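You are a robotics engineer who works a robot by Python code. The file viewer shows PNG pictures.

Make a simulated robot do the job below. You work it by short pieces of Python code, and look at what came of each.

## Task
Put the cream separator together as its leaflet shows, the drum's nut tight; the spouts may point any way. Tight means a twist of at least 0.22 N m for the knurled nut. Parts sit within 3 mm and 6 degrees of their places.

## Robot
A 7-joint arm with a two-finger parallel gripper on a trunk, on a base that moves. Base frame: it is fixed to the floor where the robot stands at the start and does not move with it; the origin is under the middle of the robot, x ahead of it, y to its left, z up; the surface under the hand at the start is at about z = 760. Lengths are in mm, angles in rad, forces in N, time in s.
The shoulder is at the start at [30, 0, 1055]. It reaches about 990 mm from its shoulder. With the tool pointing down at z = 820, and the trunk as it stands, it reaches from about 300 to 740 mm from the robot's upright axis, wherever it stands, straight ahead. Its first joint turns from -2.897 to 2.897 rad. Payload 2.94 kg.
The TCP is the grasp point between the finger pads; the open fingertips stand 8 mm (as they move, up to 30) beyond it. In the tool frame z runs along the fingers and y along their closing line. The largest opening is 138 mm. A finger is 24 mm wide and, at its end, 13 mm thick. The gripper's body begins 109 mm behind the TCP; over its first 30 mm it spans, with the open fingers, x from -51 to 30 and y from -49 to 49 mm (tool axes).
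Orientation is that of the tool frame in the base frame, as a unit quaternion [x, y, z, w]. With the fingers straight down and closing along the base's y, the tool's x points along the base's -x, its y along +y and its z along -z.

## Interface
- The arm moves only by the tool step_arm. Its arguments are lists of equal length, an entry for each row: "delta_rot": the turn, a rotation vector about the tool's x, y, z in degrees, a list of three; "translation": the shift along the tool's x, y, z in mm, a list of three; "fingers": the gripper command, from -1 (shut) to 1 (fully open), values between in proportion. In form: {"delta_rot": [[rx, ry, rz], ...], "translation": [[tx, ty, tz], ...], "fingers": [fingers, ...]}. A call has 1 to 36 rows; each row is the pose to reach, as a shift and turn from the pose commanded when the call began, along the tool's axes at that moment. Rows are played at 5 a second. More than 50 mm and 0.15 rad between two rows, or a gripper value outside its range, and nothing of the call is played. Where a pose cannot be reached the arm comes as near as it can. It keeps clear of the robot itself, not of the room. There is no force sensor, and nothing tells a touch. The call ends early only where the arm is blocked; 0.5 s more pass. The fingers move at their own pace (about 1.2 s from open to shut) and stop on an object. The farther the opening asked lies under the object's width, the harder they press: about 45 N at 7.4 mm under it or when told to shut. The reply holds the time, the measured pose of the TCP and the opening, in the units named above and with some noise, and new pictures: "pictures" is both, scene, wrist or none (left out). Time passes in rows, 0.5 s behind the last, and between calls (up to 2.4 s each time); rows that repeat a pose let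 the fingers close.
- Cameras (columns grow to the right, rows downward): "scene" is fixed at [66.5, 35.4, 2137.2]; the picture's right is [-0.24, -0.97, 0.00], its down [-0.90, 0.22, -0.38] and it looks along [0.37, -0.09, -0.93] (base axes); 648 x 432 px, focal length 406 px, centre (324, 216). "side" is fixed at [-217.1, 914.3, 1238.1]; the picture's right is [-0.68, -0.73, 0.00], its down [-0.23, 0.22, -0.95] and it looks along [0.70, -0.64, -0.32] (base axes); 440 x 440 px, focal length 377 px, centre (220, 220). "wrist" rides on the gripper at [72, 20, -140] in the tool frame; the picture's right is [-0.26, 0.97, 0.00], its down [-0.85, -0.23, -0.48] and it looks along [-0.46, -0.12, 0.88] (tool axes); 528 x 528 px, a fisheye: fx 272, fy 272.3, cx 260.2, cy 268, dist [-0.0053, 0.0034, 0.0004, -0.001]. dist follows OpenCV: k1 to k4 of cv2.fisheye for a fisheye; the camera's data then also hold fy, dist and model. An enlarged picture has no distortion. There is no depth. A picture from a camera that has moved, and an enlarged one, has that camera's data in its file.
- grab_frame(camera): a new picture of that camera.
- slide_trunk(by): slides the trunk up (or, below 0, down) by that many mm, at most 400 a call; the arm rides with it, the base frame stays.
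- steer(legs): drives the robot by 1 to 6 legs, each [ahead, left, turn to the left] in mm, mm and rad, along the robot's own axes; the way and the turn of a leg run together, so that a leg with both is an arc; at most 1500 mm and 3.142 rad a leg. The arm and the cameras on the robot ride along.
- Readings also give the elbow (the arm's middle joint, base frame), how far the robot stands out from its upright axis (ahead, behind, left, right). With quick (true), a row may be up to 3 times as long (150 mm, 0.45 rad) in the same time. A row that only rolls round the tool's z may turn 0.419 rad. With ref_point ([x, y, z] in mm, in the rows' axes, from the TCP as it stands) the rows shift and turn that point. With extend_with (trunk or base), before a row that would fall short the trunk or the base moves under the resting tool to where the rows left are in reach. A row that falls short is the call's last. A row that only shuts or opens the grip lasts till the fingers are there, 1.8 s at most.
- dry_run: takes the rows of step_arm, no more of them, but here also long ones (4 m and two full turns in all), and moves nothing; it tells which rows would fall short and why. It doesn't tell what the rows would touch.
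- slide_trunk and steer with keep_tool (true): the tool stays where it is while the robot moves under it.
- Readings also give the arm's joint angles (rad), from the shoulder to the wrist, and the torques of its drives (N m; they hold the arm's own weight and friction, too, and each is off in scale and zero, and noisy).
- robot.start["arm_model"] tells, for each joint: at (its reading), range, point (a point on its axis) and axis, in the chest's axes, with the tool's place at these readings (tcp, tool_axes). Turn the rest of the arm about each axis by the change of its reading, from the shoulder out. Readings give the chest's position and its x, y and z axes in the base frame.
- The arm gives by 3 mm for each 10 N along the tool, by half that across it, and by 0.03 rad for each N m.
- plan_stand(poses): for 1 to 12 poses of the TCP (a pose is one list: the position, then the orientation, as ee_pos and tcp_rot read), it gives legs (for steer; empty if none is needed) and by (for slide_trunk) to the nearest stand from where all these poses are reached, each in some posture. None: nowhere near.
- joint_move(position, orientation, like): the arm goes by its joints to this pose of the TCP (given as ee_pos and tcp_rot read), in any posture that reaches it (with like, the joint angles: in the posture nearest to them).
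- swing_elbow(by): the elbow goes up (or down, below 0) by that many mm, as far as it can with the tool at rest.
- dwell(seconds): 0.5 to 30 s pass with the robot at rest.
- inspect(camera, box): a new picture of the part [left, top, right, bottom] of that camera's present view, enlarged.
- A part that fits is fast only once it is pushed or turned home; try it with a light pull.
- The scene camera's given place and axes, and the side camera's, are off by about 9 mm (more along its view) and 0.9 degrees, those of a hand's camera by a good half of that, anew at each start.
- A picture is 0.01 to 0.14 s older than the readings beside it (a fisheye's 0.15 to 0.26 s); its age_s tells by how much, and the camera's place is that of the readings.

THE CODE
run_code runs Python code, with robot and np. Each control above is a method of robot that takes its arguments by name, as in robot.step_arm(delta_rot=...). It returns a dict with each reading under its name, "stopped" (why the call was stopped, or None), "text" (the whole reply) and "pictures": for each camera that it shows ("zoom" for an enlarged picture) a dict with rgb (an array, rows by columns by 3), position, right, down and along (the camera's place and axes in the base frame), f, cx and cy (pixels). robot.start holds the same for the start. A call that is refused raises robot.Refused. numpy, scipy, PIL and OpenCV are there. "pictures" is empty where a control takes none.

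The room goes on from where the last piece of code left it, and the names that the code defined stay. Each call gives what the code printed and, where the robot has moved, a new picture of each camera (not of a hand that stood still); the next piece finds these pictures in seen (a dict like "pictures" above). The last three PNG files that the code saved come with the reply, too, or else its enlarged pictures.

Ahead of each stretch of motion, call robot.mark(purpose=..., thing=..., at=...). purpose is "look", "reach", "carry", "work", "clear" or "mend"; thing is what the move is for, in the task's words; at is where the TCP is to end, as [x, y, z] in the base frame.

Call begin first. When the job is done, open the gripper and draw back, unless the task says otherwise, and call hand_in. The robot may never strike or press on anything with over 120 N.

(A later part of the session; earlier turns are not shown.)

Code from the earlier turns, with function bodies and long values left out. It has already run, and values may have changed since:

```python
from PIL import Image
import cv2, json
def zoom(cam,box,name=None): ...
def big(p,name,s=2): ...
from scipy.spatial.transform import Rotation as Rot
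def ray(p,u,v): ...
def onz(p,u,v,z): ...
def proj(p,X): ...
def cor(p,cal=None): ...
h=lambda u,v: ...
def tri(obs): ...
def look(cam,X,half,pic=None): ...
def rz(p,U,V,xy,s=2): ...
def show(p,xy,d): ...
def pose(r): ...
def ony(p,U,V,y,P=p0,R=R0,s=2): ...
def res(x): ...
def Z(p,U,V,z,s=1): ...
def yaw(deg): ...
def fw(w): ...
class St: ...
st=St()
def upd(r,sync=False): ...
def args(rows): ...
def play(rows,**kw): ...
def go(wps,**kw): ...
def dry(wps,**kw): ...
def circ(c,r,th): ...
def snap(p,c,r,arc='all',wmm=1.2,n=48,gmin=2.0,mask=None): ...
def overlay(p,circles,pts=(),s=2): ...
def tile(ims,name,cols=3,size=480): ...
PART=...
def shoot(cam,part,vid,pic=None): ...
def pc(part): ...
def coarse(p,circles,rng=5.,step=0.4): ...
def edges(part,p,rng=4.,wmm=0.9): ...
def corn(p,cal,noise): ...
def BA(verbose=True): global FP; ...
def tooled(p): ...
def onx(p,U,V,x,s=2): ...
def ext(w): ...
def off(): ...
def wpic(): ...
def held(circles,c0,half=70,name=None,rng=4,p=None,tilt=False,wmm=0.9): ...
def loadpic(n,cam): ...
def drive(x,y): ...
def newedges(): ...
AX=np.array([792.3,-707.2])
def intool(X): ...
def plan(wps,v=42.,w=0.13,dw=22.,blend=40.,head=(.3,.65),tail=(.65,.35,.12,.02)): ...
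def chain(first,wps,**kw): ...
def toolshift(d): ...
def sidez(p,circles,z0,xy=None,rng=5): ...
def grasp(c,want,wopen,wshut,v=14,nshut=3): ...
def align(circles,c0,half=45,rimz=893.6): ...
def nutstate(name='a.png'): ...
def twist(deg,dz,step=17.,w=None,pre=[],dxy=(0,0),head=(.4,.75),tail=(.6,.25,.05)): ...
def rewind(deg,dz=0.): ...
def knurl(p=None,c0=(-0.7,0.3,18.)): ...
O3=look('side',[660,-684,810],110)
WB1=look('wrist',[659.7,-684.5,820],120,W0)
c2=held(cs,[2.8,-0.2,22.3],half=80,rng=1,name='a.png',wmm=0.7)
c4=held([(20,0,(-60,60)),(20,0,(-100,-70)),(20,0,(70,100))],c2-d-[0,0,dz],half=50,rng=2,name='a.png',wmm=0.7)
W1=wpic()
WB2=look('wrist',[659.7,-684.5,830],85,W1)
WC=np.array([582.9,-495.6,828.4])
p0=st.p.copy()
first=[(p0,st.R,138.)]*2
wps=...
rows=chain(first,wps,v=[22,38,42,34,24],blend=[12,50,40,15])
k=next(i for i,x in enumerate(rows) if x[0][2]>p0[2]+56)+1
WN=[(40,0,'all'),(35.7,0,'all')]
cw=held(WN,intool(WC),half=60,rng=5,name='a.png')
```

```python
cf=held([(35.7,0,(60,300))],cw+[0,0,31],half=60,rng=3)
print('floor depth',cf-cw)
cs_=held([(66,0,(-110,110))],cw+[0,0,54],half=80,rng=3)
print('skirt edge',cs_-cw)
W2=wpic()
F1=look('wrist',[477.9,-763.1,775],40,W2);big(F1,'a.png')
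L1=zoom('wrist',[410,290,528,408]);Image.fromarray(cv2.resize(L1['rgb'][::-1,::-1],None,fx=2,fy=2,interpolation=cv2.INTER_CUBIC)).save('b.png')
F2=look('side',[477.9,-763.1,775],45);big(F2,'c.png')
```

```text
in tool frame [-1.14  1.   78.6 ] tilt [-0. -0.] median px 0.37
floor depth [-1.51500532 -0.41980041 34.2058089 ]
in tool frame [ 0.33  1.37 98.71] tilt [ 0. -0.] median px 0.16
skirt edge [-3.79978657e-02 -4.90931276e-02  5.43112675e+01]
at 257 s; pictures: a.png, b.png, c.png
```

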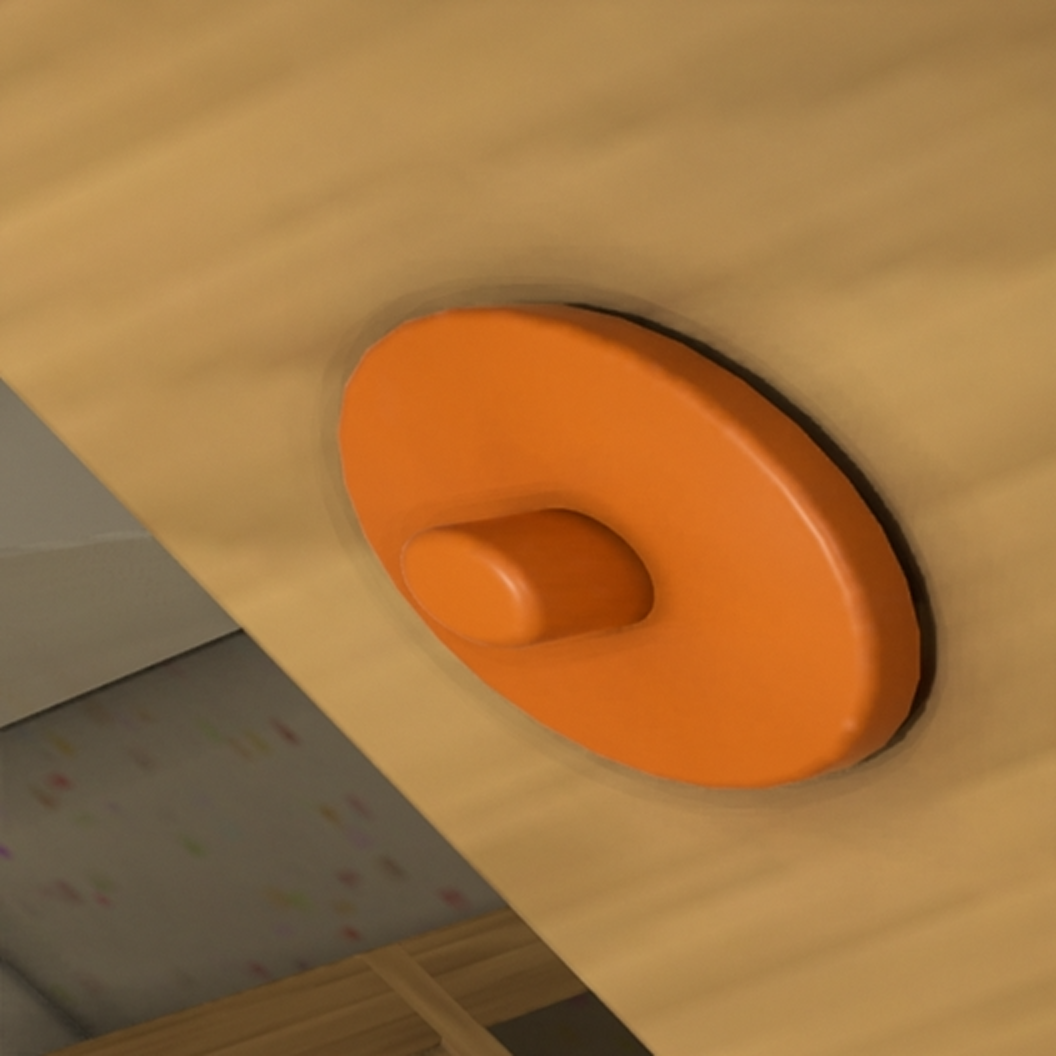

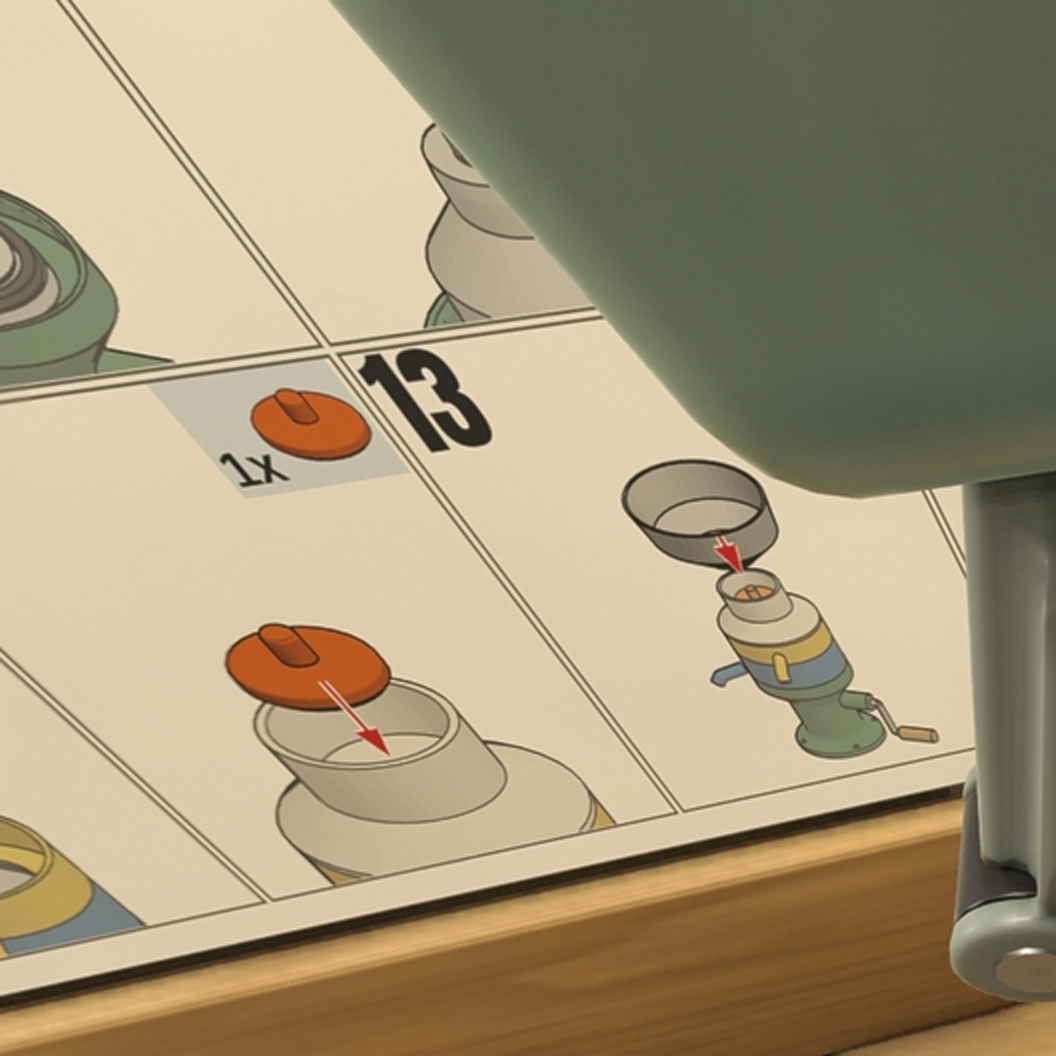

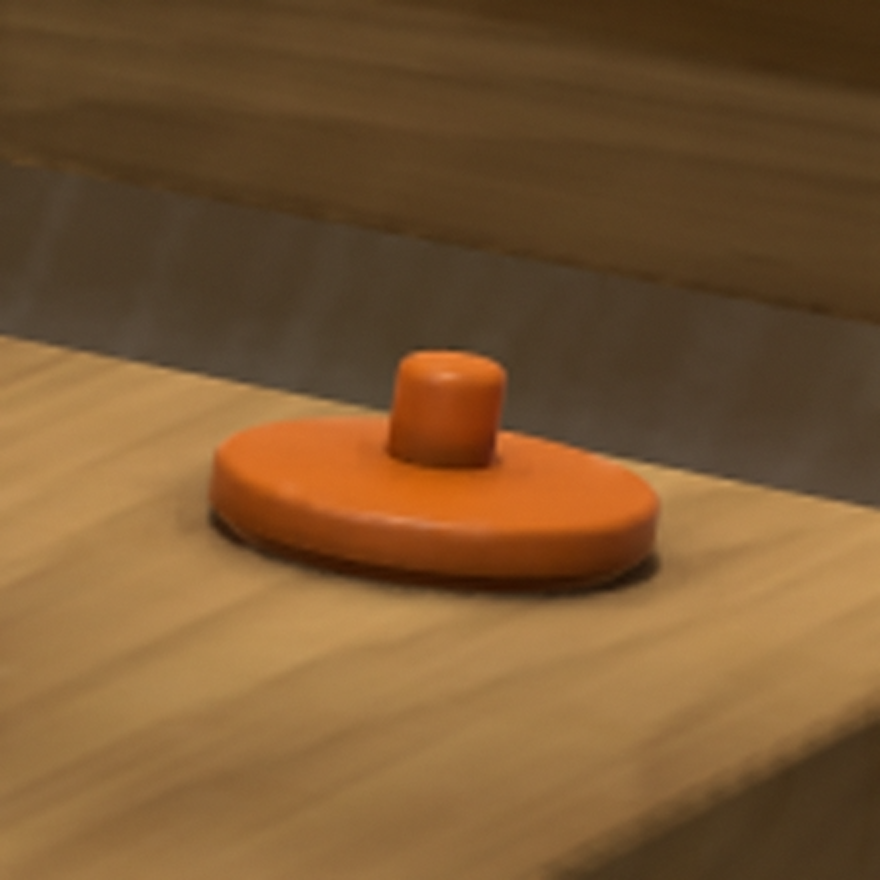

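```python
r=grasp(cw,[0,0.4,-0.5],92,75,v=16,nshut=3)
cd=held(WN,[0,0.4,-0.5],half=60,rng=3,name='a.png',tilt=True)
big(wpic(),'w.png')
```

```text
t 259.7 pos [ 583.5 -493.9  825.6] yaw/tilt [-0.11  0.23 -0.11] grip 79.9 cmd-meas [-2.9 -0.1  1.5] stopped None
   q [-0.201, 0.878, 0.038, 1.861, -0.073, 0.408, 0.293] tau [0.11, -19.67, -0.32, -2.79, -0.21, 0.19, -0.11] base [100.4, -599.9, 0.0] chest [98.3, -599.2, 1202.8]
in tool frame [ 0.35  0.45 -1.14] tilt [ 0.  -0.1] median px 0.19
at 260 s; pictures: scene, wrist, side, a.png, w.png
```

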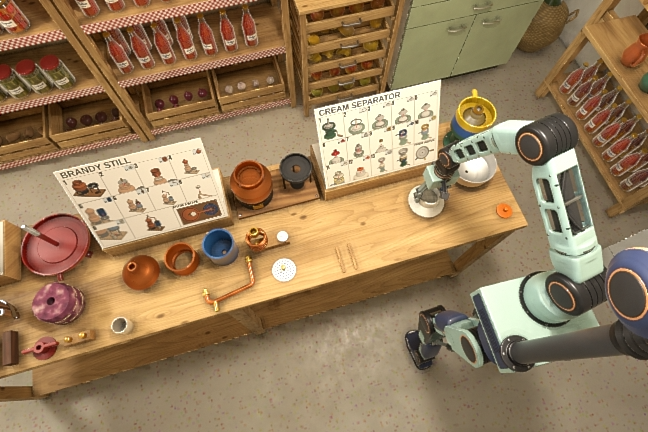

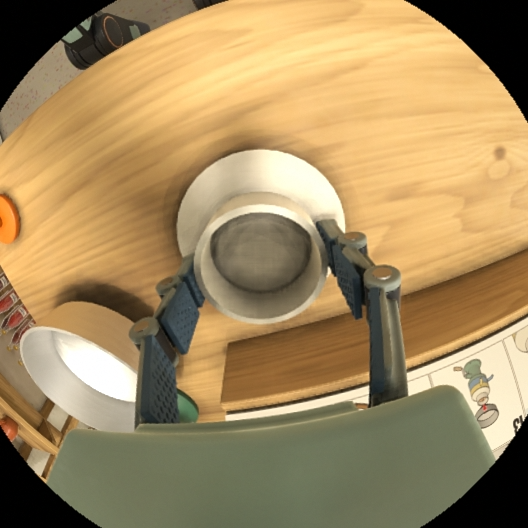

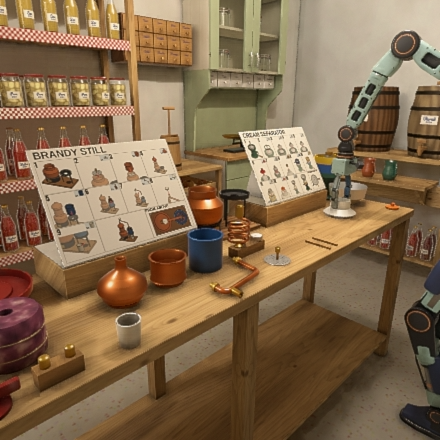

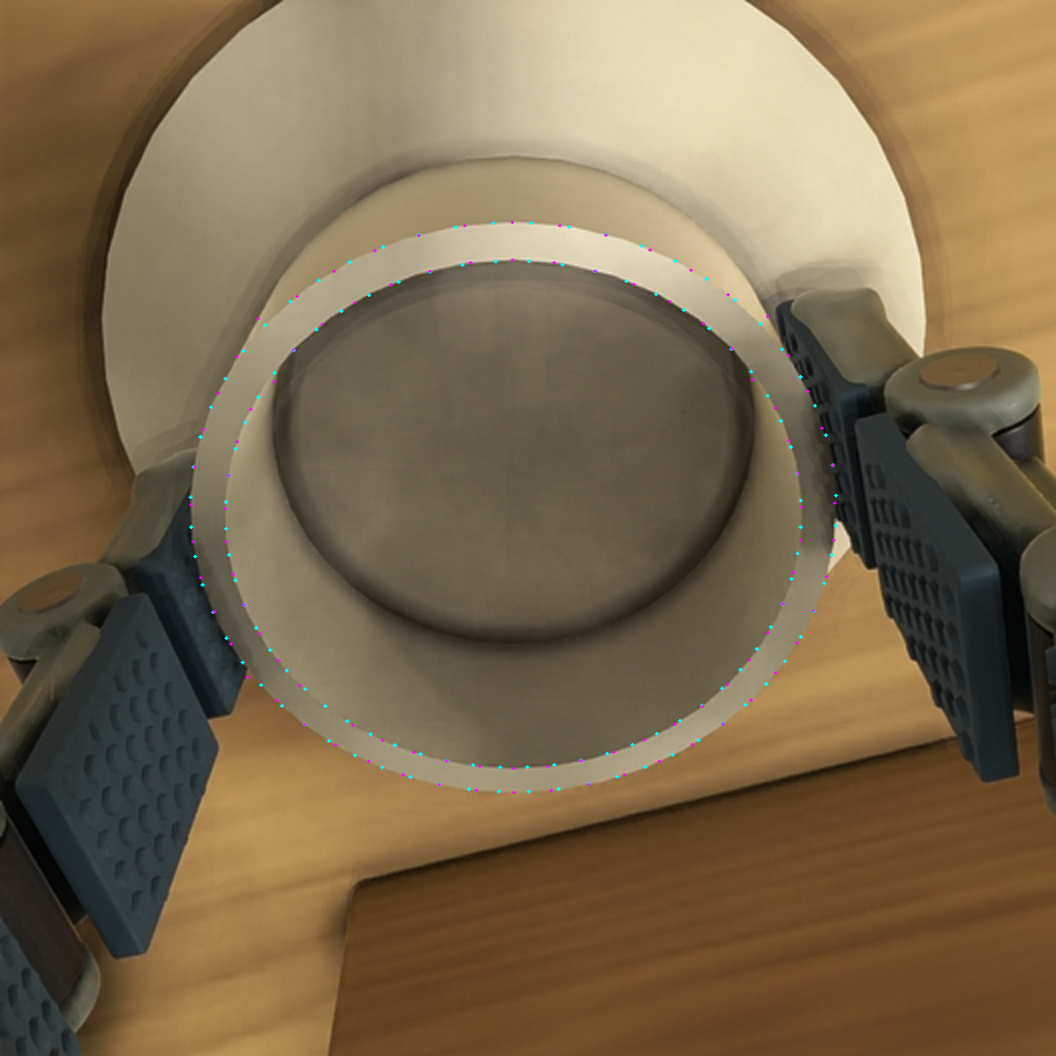

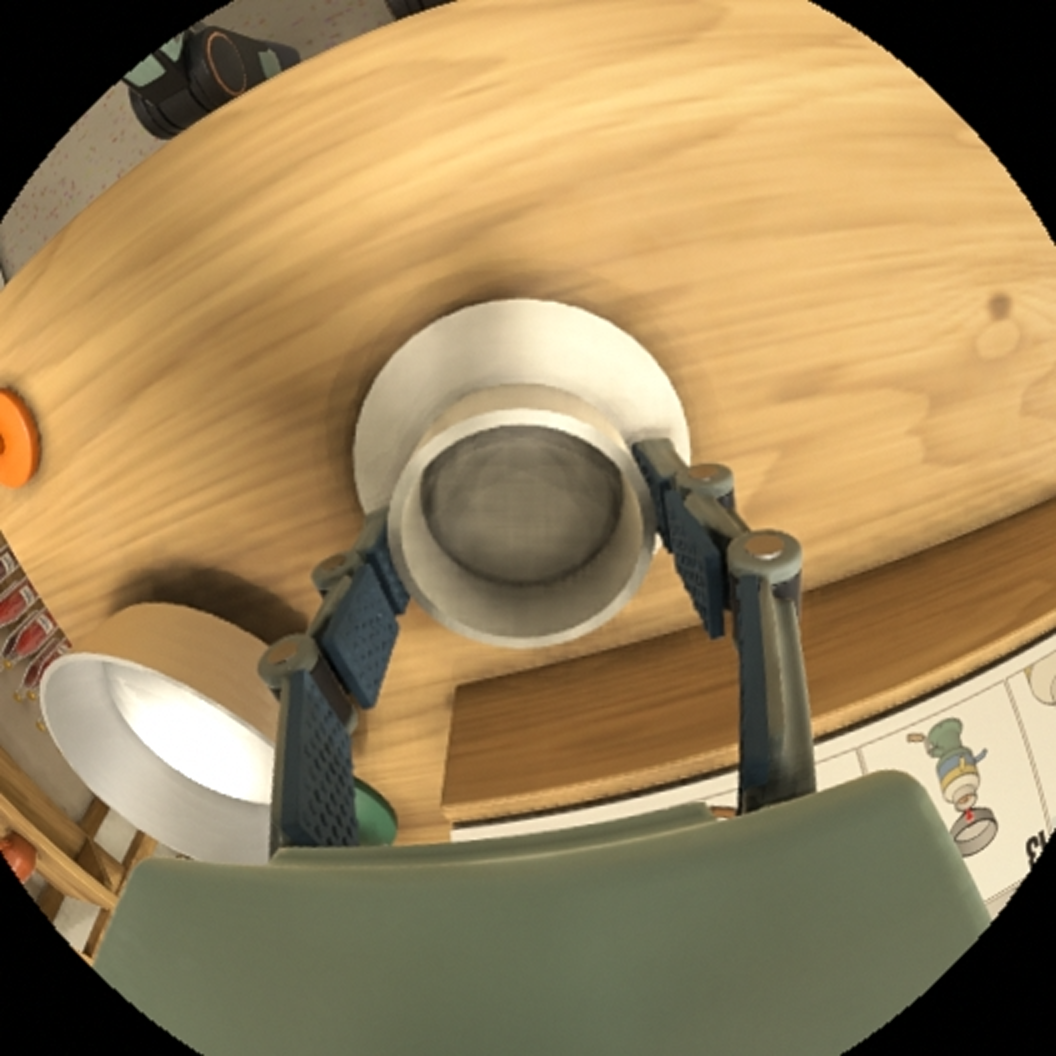

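```python
# rim points clicked in WB2 (2x) -> on plane z=845.5
pts=[(490,193),(787,580),(99,690),(600,1005),(240,315),(700,325),(150,905)]
X=np.array([Z(WB2,u,v,845.5,2) for u,v in pts]);print(X)
def fitc(X):
    A=np.c_[2*X[:,:2],np.ones(len(X))];s=np.linalg.lstsq(A,(X[:,:2]**2).sum(1),rcond=None)[0];return s[:2],np.sqrt(s[2]+s[:2]@s[:2])
bc,br=fitc(X);print(bc,br)
WB3=look('wrist',[659.7,-684.5,810],75);big(WB3,'a.png')
show(O3,bc,{'rimL':(80,272),'rimR':(835,330),'kneeL':(95,472),'kneeR':(775,530),'coneR':(553,648),'footR':(553,655)})
```

```text
[[ 577.6 -703.1  845.5]
 [ 616.9 -611.5  845.5]
 [ 674.5 -769.4  845.5]
 [ 714.  -613.7  845.5]
 [ 605.2 -749.1  845.5]
 [ 584.4 -652.3  845.5]
 [ 718.4 -748.6  845.5]]
[ 662.72841992 -684.11917373] 86.1202335112925
{'rimL': (-83.6, 844.9), 'rimR': (87.2, 845.2), 'kneeL': (-75.5, 795.9), 'kneeR': (79.8, 796.1), 'coneR': (33.8, 761.8), 'footR': (34.0, 760.1)}
at 260 s; pictures: a.png
```

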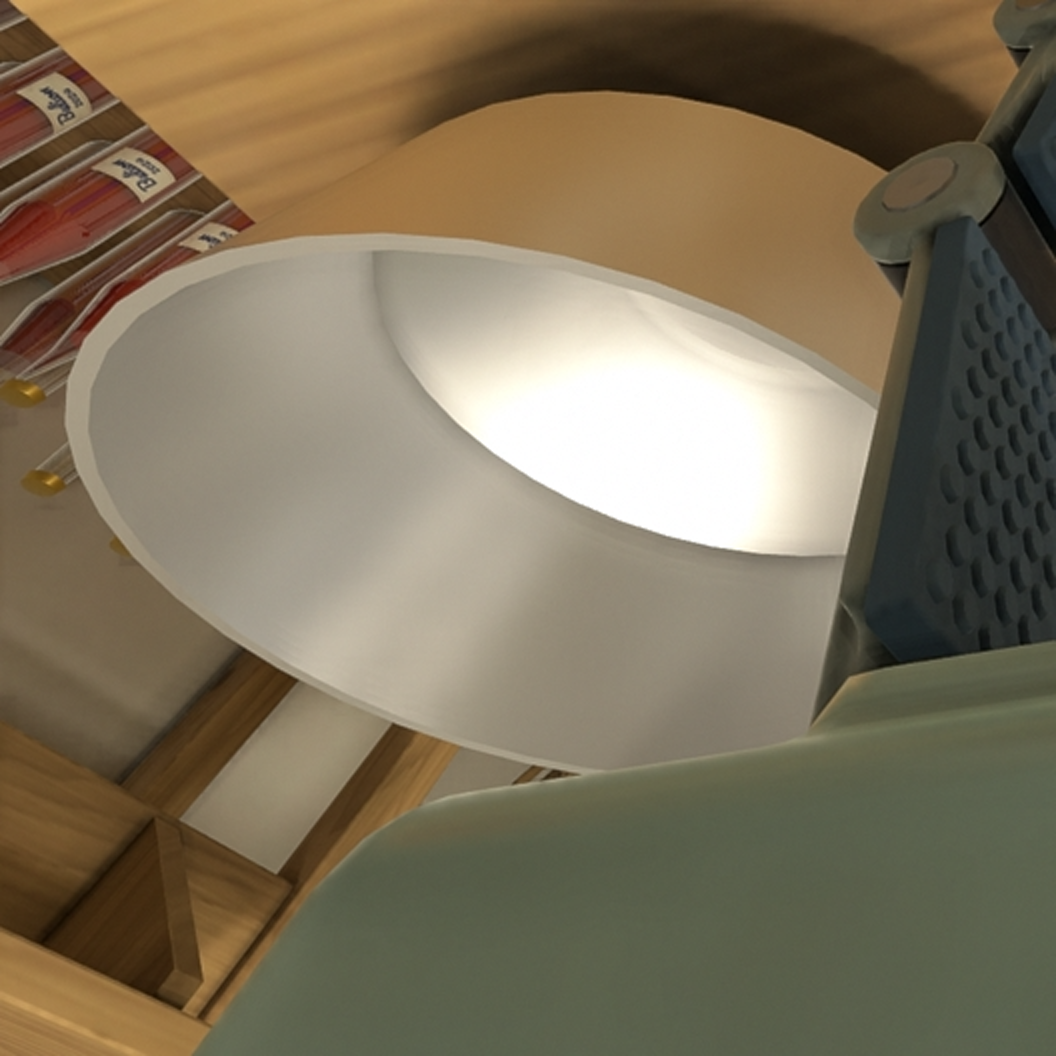

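```python
Rq=Rot.from_quat([-0.245,0.969,0,0]);Rq=yaw(28.38)
c0=Rq.inv().apply(np.r_[bc,845.5]-[791.3,-705.9,955.8]);print(c0)
BW=[(85.4,0,(30,330)),(82.4,0,(30,330))]
cb=held(BW,c0,p=WB2,rng=3,name='a.png')
OFFB=Rq.apply(cb-c4);print('bowl rim from hood top',OFFB)
c0=Rq.inv().apply(np.r_[bc,845.5]-[791.8,-705.4,994.1])
cb=held(BW,c0,p=WB1,rng=3)
print('bowl rim from hood top',Rq.apply(cb-c2))
wps=[(st.p+[0,0,40],),([590,-520,975],),([640,-630,1070],),([720,-700,1080],),([789.3,-705.6,1080],),([789.3,-705.6,1052],)]
rows=plan(wps,v=[22,38,42,38,30,18],blend=[15,50,50,30,14]);print(len(rows),robot.dry_run(**args(rows))['text'])
```

```text
[102.76634631  80.27536149 110.3       ]
in tool frame [105.26  81.12 111.29] tilt [0. 0.] median px 0.7
bowl rim from hood top [-130.61615621   21.1659804  -125.83561261]
in tool frame [105.98  81.16 151.17] tilt [0. 0.] median px 0.46
bowl rim from hood top [-130.16754435   21.24892944 -125.29617206]
19 every row is in reach
at 260 s; pictures: scene, wrist, side, a.png
```

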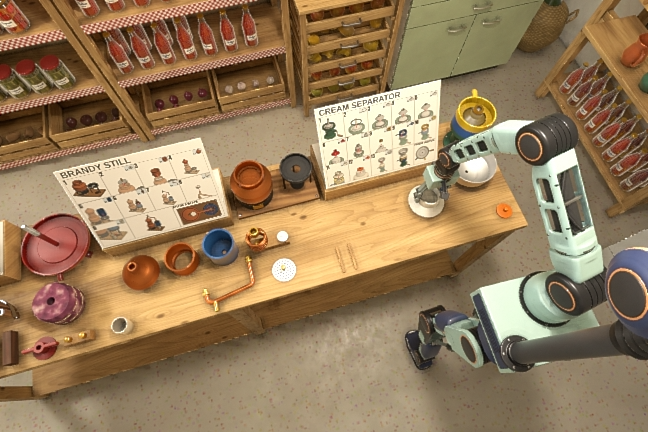

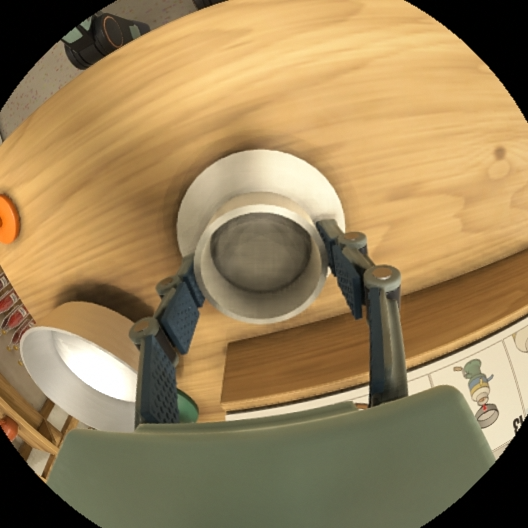

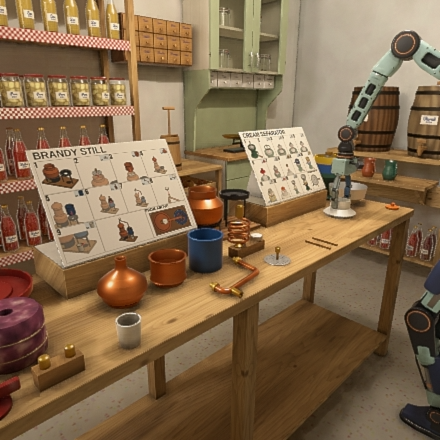

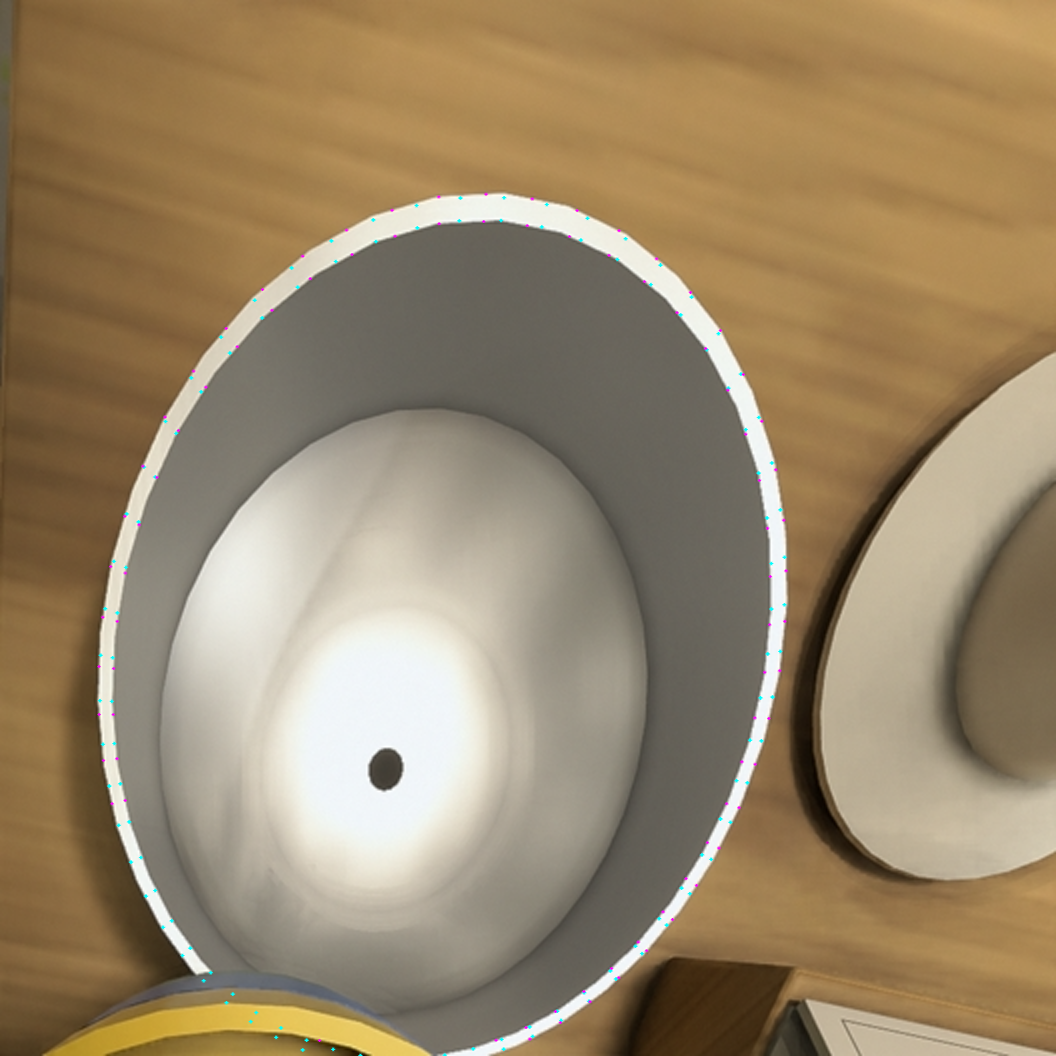

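```python
OFFB=np.array([-130.4,21.2,-125.6])
robot.mark(purpose='carry',thing='white float chamber',at=[789.3,-705.6,1025.])
r=play(rows)
c1=held(WN,cd,half=60,rng=3,tilt=True)
P,R=pose(st.r)
cb=held(BW,intool(np.r_[[790.4,-705.7,971.3]]+OFFB),half=95,rng=4,name='a.png')
ax=cb-R.inv().apply(OFFB);print('hood top in tool',ax,'by readings',intool([790.4,-705.7,971.3]))
big(look('wrist',P+[0,0,-60],80),'b.png')
Image.fromarray(look('side',[*AX,990],110)['rgb']).resize((880,880)).save('c.png')
```

```text
t 263.7 pos [ 792.  -706.1 1052.1] yaw/tilt [-0.11  0.11  0.  ] grip 79.9 cmd-meas [-2.7  0.5 -0.1] stopped None
   q [0.168, 1.016, 0.03, 0.768, -0.026, 1.363, -0.145] tau [-0.38, -26.14, -0.6, -6.5, -0.12, 0.0, -0.08] base [100.4, -599.9, 0.0] chest [98.4, -599.2, 1202.8]
in tool frame [ 0.33  0.45 -1.07] tilt [ 0.  -0.2] median px 0.15
in tool frame [130.74  21.46 209.1 ] tilt [0. 0.] median px 0.64
hood top in tool [ 0.55423046  0.5159744  83.24072276] by readings [ 1.43919392  0.39696081 80.80303919]
at 264 s; pictures: scene, wrist, side, a.png, b.png, c.png
```

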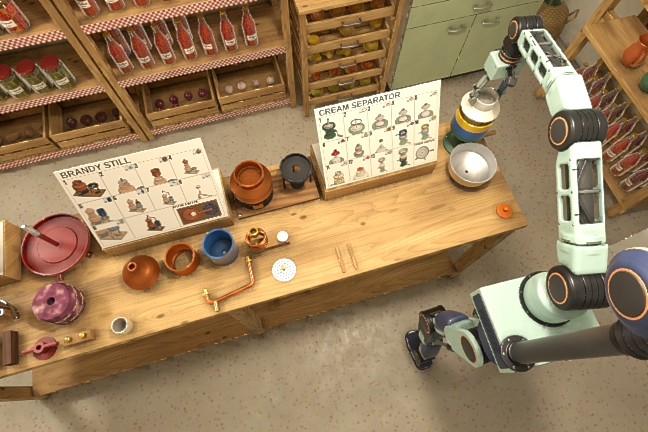

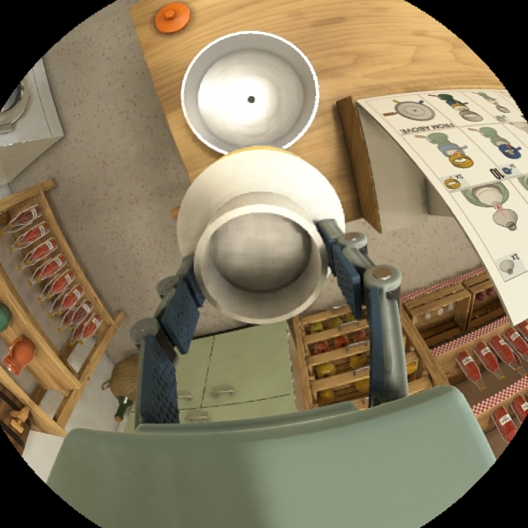

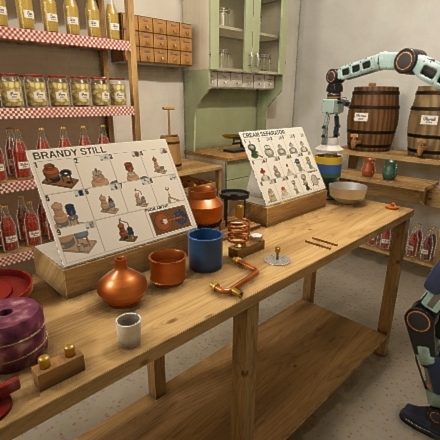

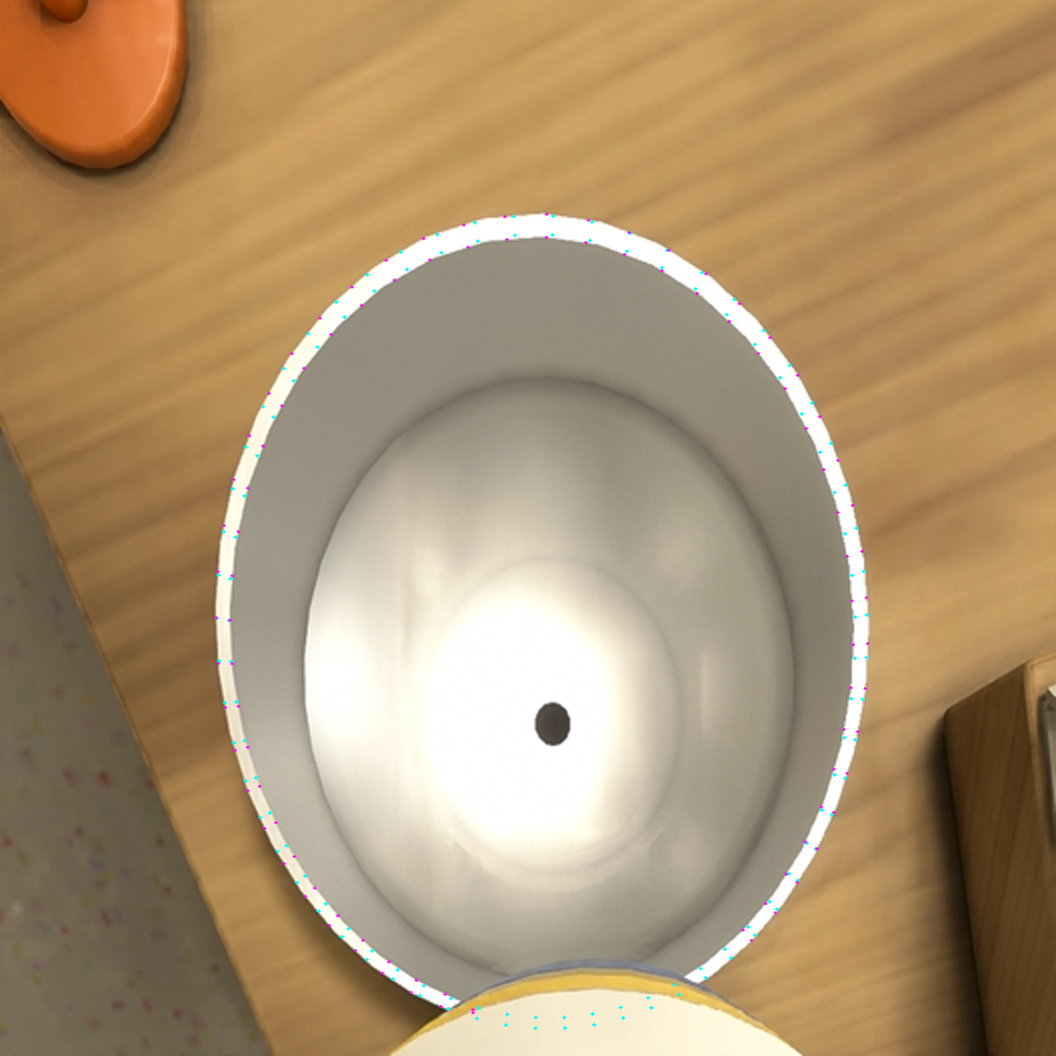

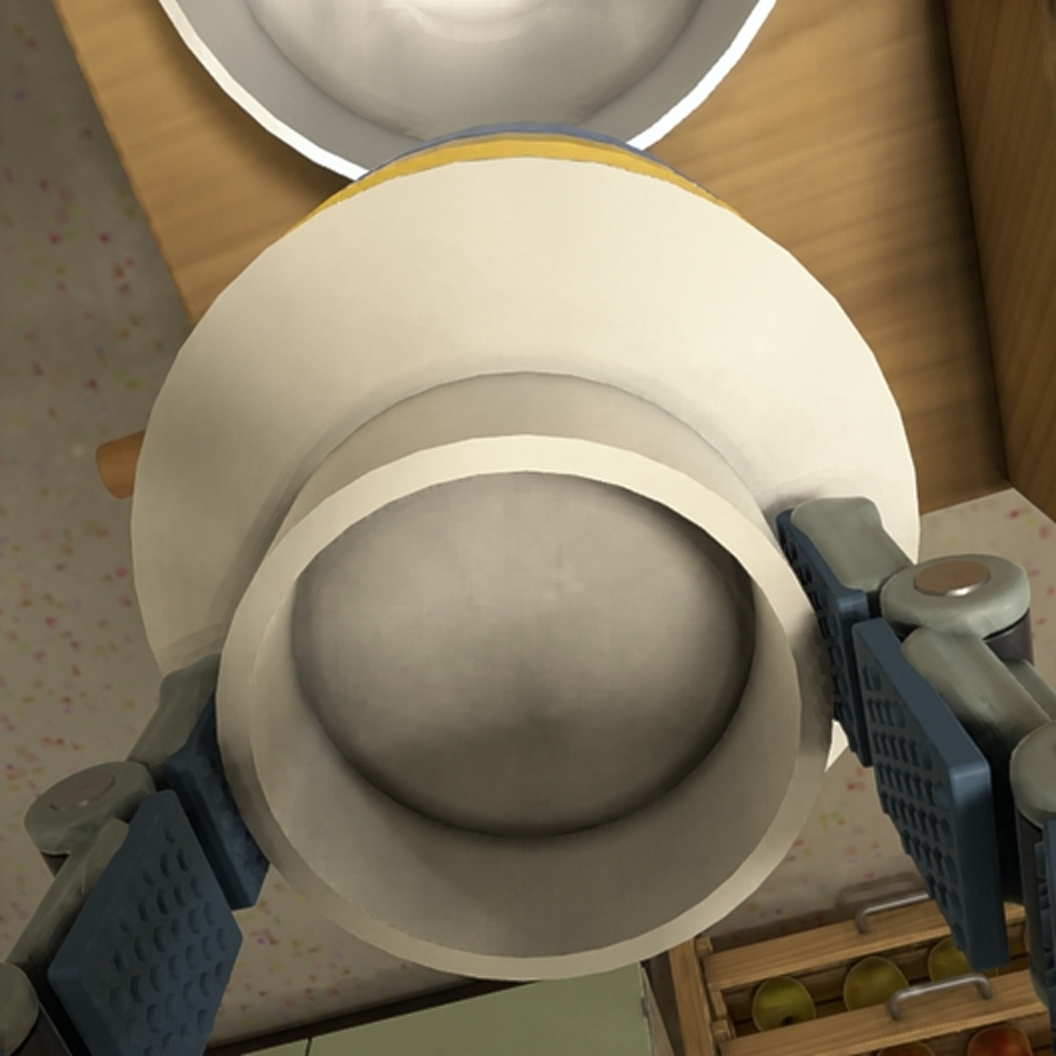

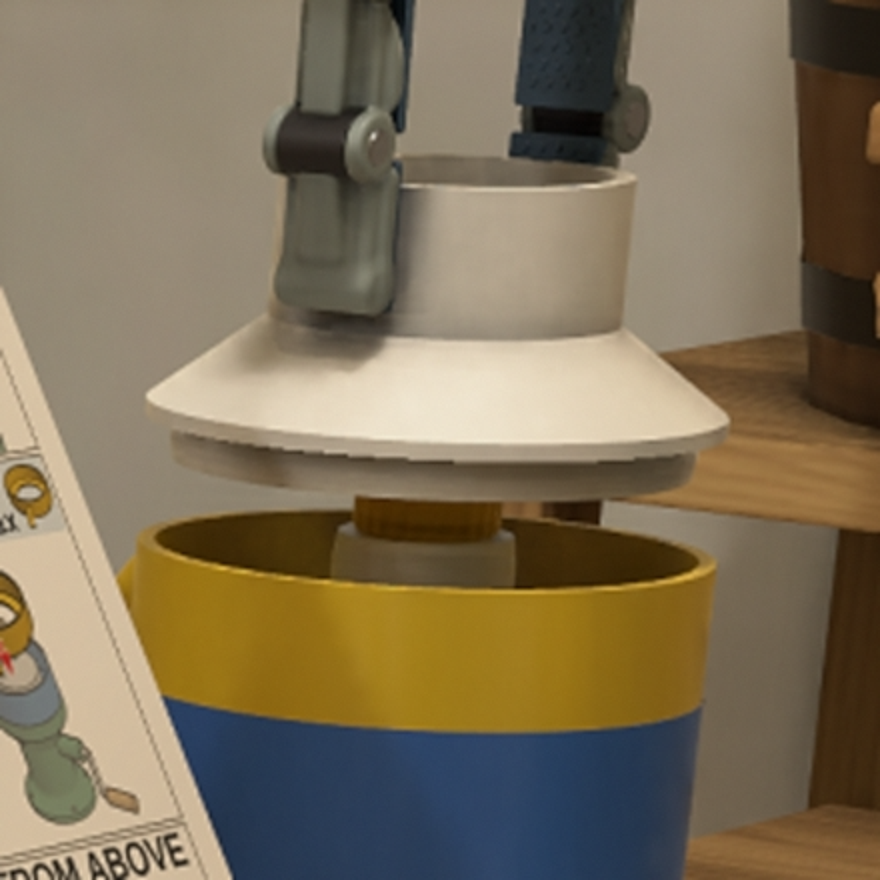

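```python
S1=look('side',[*AX,990],110);big(S1,'c.png')
print(S1['rgb'].shape)
show(S1,AX,{'flL_top':(146,398),'flR_top':(730,421),'flR_bot':(728,436),'footL':(170,457),'footR':(693,478),'yL':(138,540),'yR':(716,568),'neckR':(636,178)})
print('gap by wrist',ax[2]+4.4-(c1[2]+58.4))
B1=look('side',[662,-685,790],70);big(B1,'a.png')
```

```text
(440, 440, 3)
{'flL_top': (-66.6, 998.8), 'flR_top': (65.5, 999.3), 'flR_bot': (65.4, 995.8), 'footL': (-60.0, 985.1), 'footR': (58.7, 985.7), 'yL': (-65.7, 965.3), 'yR': (66.0, 965.2), 'neckR': (39.0, 1053.6)}
gap by wrist 30.313708017301458
at 264 s; pictures: c.png, a.png
```

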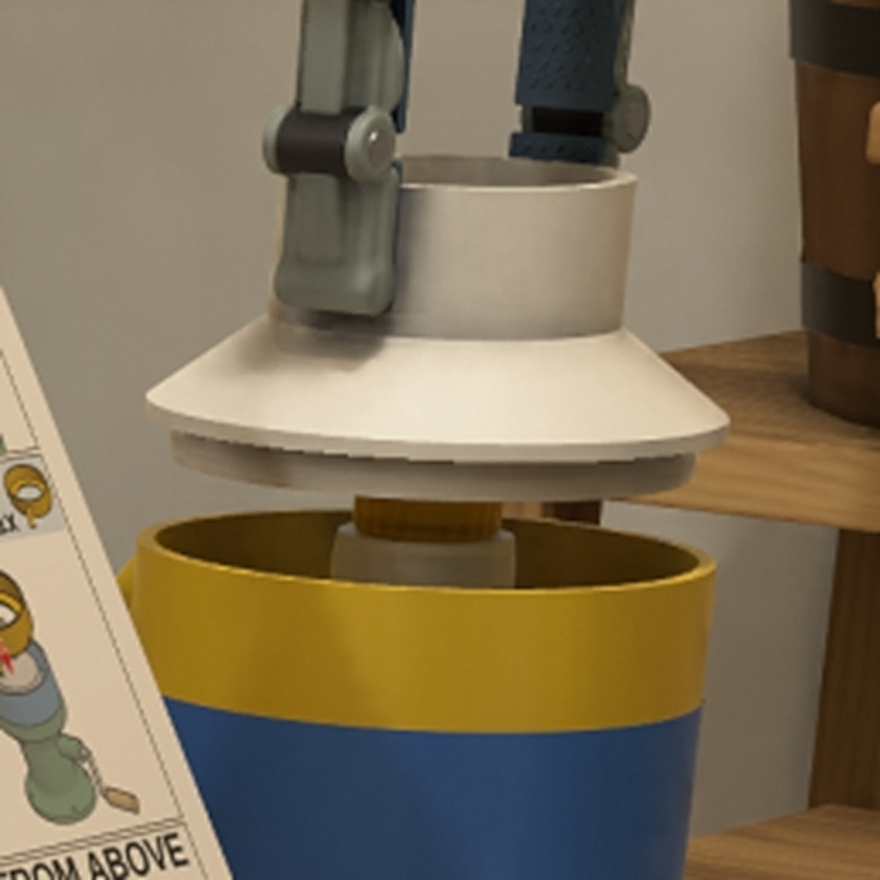

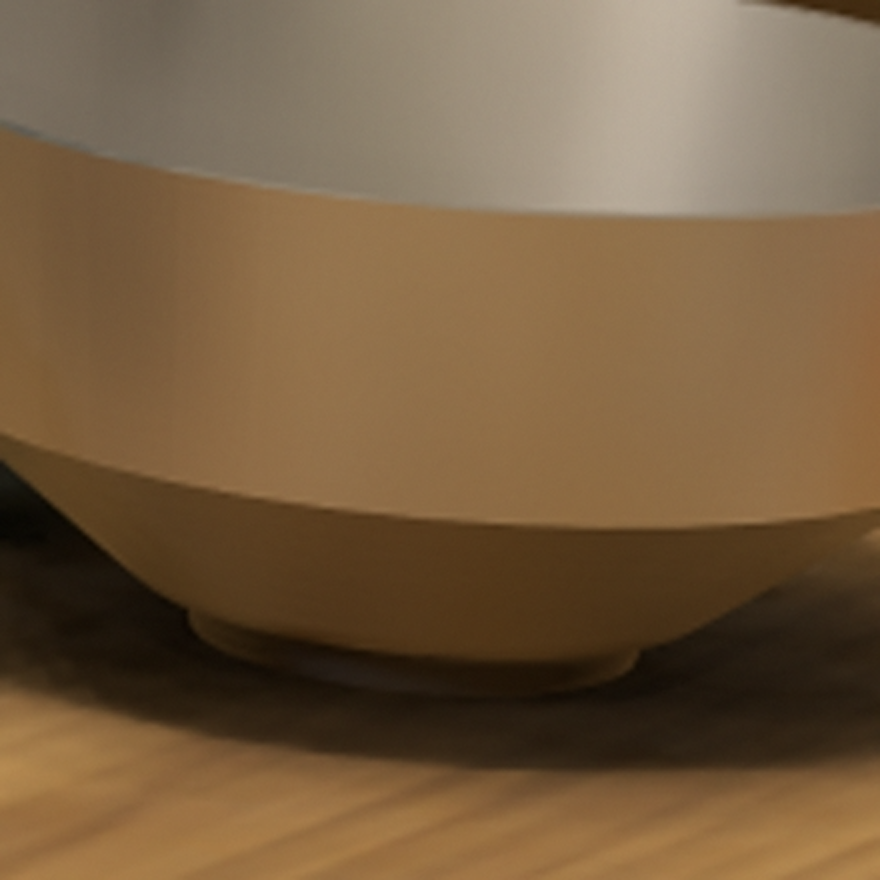

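```python
d=np.array([0.5,0.0,0])
r=go([(toolshift(d+[0,0,14]),),(toolshift(d+[0,0,31.2]),)],v=[11,6],blend=5)
c3=held(WN,cd,half=60,rng=3,tilt=True)
P,R=pose(st.r)
cb=held(BW,intool(np.r_[[790.4,-705.7,971.3]]+OFFB),half=95,rng=4)
ax=cb-R.inv().apply(OFFB);print('hood top in tool',ax)
S1=look('side',[*AX,990],110);big(S1,'c.png')
big(look('wrist',P+[0,0,-50],80),'b.png')
```

```text
t 265.5 pos [ 791.8 -705.6 1022.3] yaw/tilt [-0.11  0.11  0.  ] grip 79.9 cmd-meas [-3.   0.  -1.5] stopped None
   q [0.168, 1.035, 0.028, 0.815, -0.026, 1.295, -0.145] tau [-1.32, -22.87, -0.76, -5.28, -0.28, 0.04, -0.05] base [100.4, -599.9, 0.0] chest [97.9, -599.2, 1202.8]
in tool frame [ 0.36  0.42 -1.08] tilt [ 0.  -0.2] median px 0.17
in tool frame [130.09  20.89 179.19] tilt [0. 0.] median px 0.63
hood top in tool [-9.68443668e-02 -4.64408958e-02  5.33313219e+01]
at 266 s; pictures: scene, wrist, side, c.png, b.png
```

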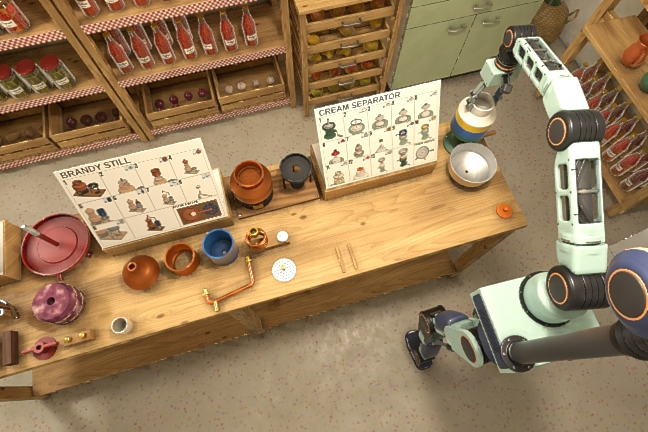

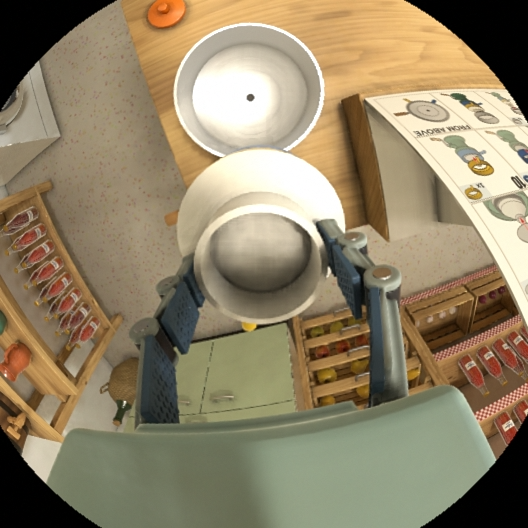

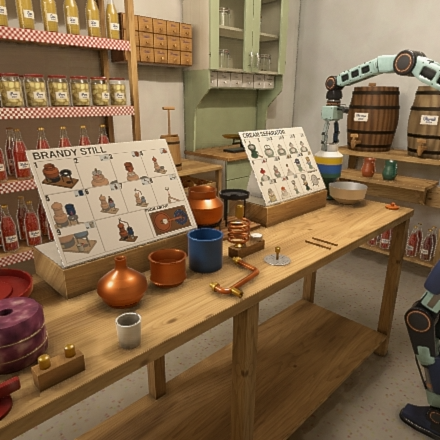

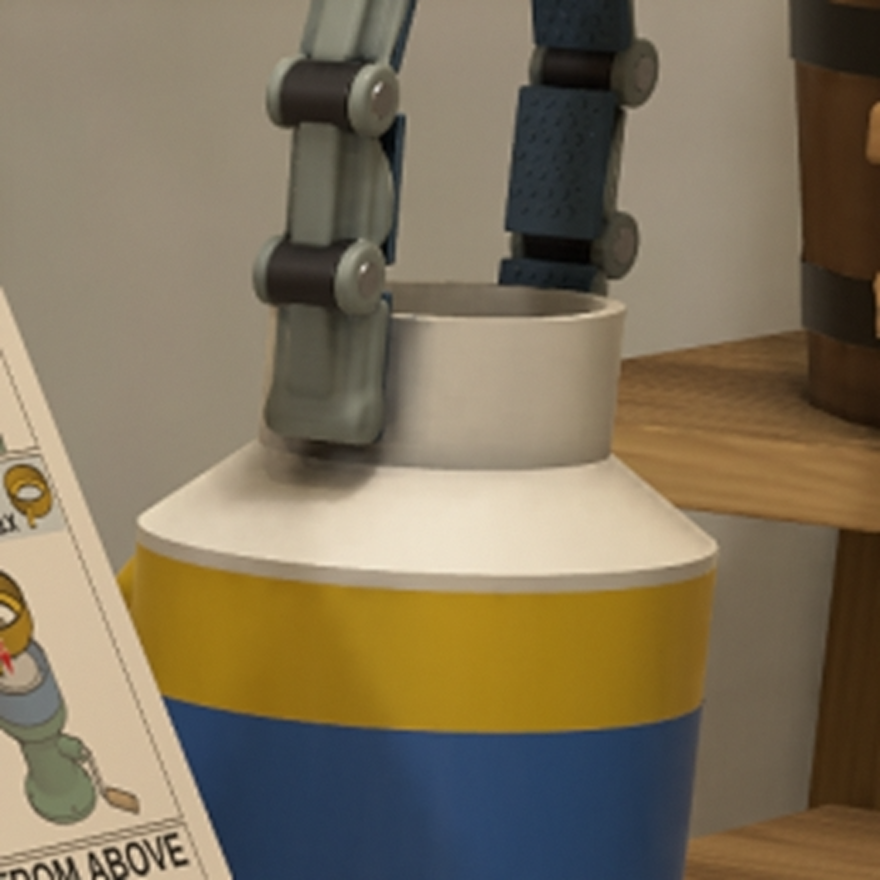

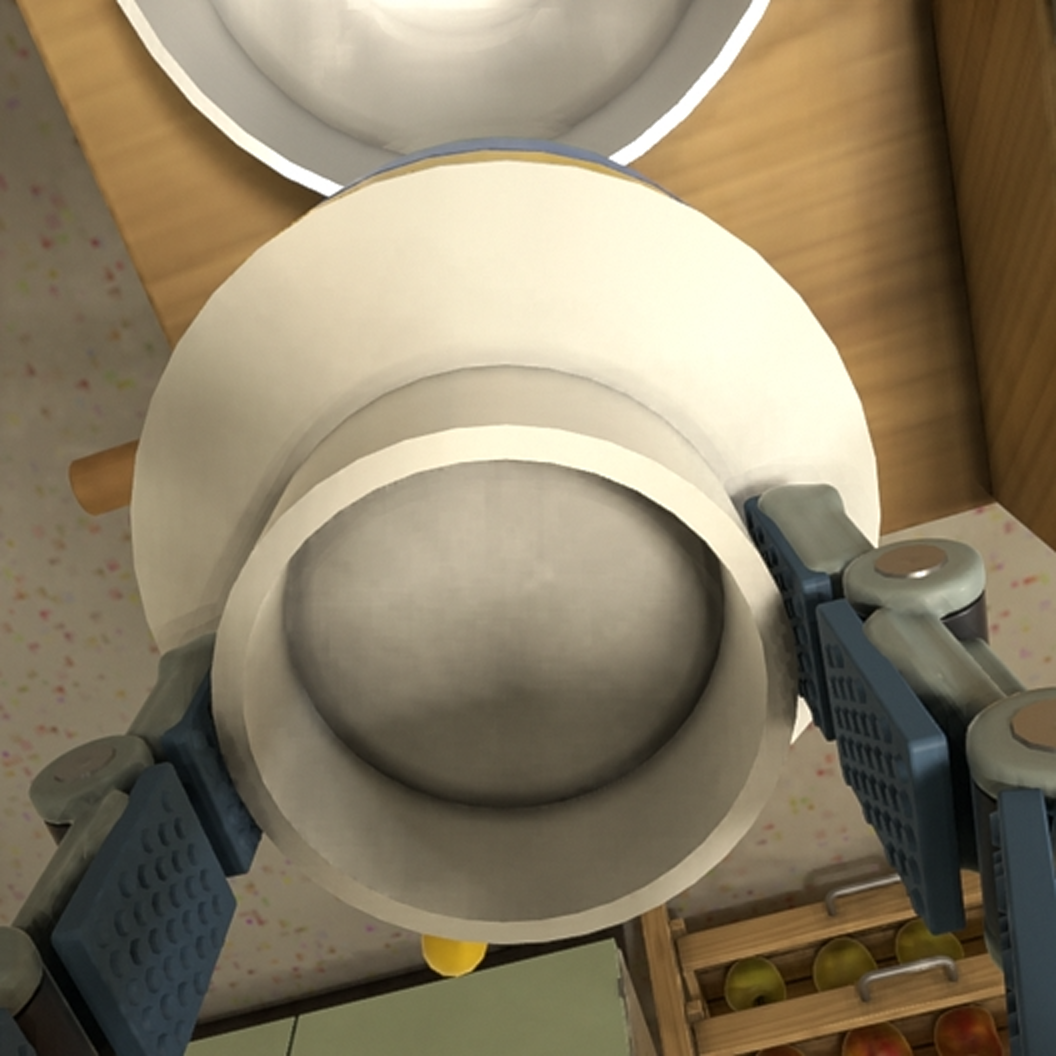

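```python
F3=look('wrist',[477.9,-763.1,775],25);big(F3,'a.png')
kt=tri([(F1,(465/2,585/2)),(F2,(451/2,362/2))]);print('knob top',kt)
show(F2,kt,{'discL':(210,480),'discR':(660,512),'discLtop':(214,460),'discRtop':(658,500),'knobL':(398,368),'knobR':(507,375),'knobLb':(388,448),'knobRb':(497,452),'botR':(655,555),'botL':(210,508)})
show(B1,[662,-685],{'footL':(188,622),'footR':(640,655),'footLtop':(188,608)})
p0=st.p.copy()
sv=(st.p,st.R,st.w)
rows=chain([(p0,st.R,94.)],[(p0+[0,0,45],None,94),([700,-725,1062],None,80),([520,-758,950],None,45),([476,-763,880],None,34),([476,-763,801],None,34)],v=[22,38,44,34,24],blend=[10,50,50,20])
print(len(rows),robot.dry_run(**args(rows))['text'])
print([ (j['range']) for j in robot.start['arm_model']['joints']] if 'joints' in robot.start['arm_model'] else robot.start['arm_model'])
```

```text
knob top [ 477.83092037 -761.74931625  786.11524247]
{'discL': (-28.2, 765.5), 'discR': (29.6, 768.5), 'discLtop': (-28.1, 768.5), 'discRtop': (29.1, 770.2), 'knobL': (-6.3, 784.6), 'knobR': (7.6, 785.4), 'knobLb': (-6.0, 773.0), 'knobRb': (7.9, 774.2), 'botR': (29.8, 762.3), 'botL': (-27.6, 761.4)}
{'footL': (-31.4, 759.4), 'footR': (33.3, 760.7), 'footLtop': (-31.6, 761.6)}
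20 every row is in reach
{'at': [-0.24208, 0.0555, 0.05271, 1.72194, -0.00279, 1.36415, 0.29548], 'range': [[-2.86234, 2.86234], [-1.46608, 2.05949], [-2.56563, 2.56563], [0.03491, 2.56563], [-2.86234, 2.86234], [-2.00713, 2.00713], [-3.00197, 3.00197]], 'point': [[30.0, 0.0, -140.0], [30.0, 0.0, 0.0], [35.8, 1.4, 107.8], [82.1, 14.7, 357.6], [193.7, 48.6, 368.0], [416.5, 116.4, 319.2], [416.5, 116.4, 249.2]], 'axis': [[0.0, 0.0, -1.0], [-0.2398, 0.9708, 0.0], [0.0539, 0.0133, 0.9985], [-0.2906, 0.9568, 0.0029], [0.9363, 0.285, -0.2052], [-0.2911, 0.9567, 0.0001], [-0.0001, 0.0001, -1.0]], 'slides': [False, False, False, False, False, False, False], 'tcp': [416.5, 116.4, 47.2], 'tool_axes': [[-1.0, 0.0, 0.0001], [0.0, 1.0, 0.0001], [-0.0001, 0.0001, -1.0]]}
at 266 s; pictures: scene, wrist, side, a.png
```

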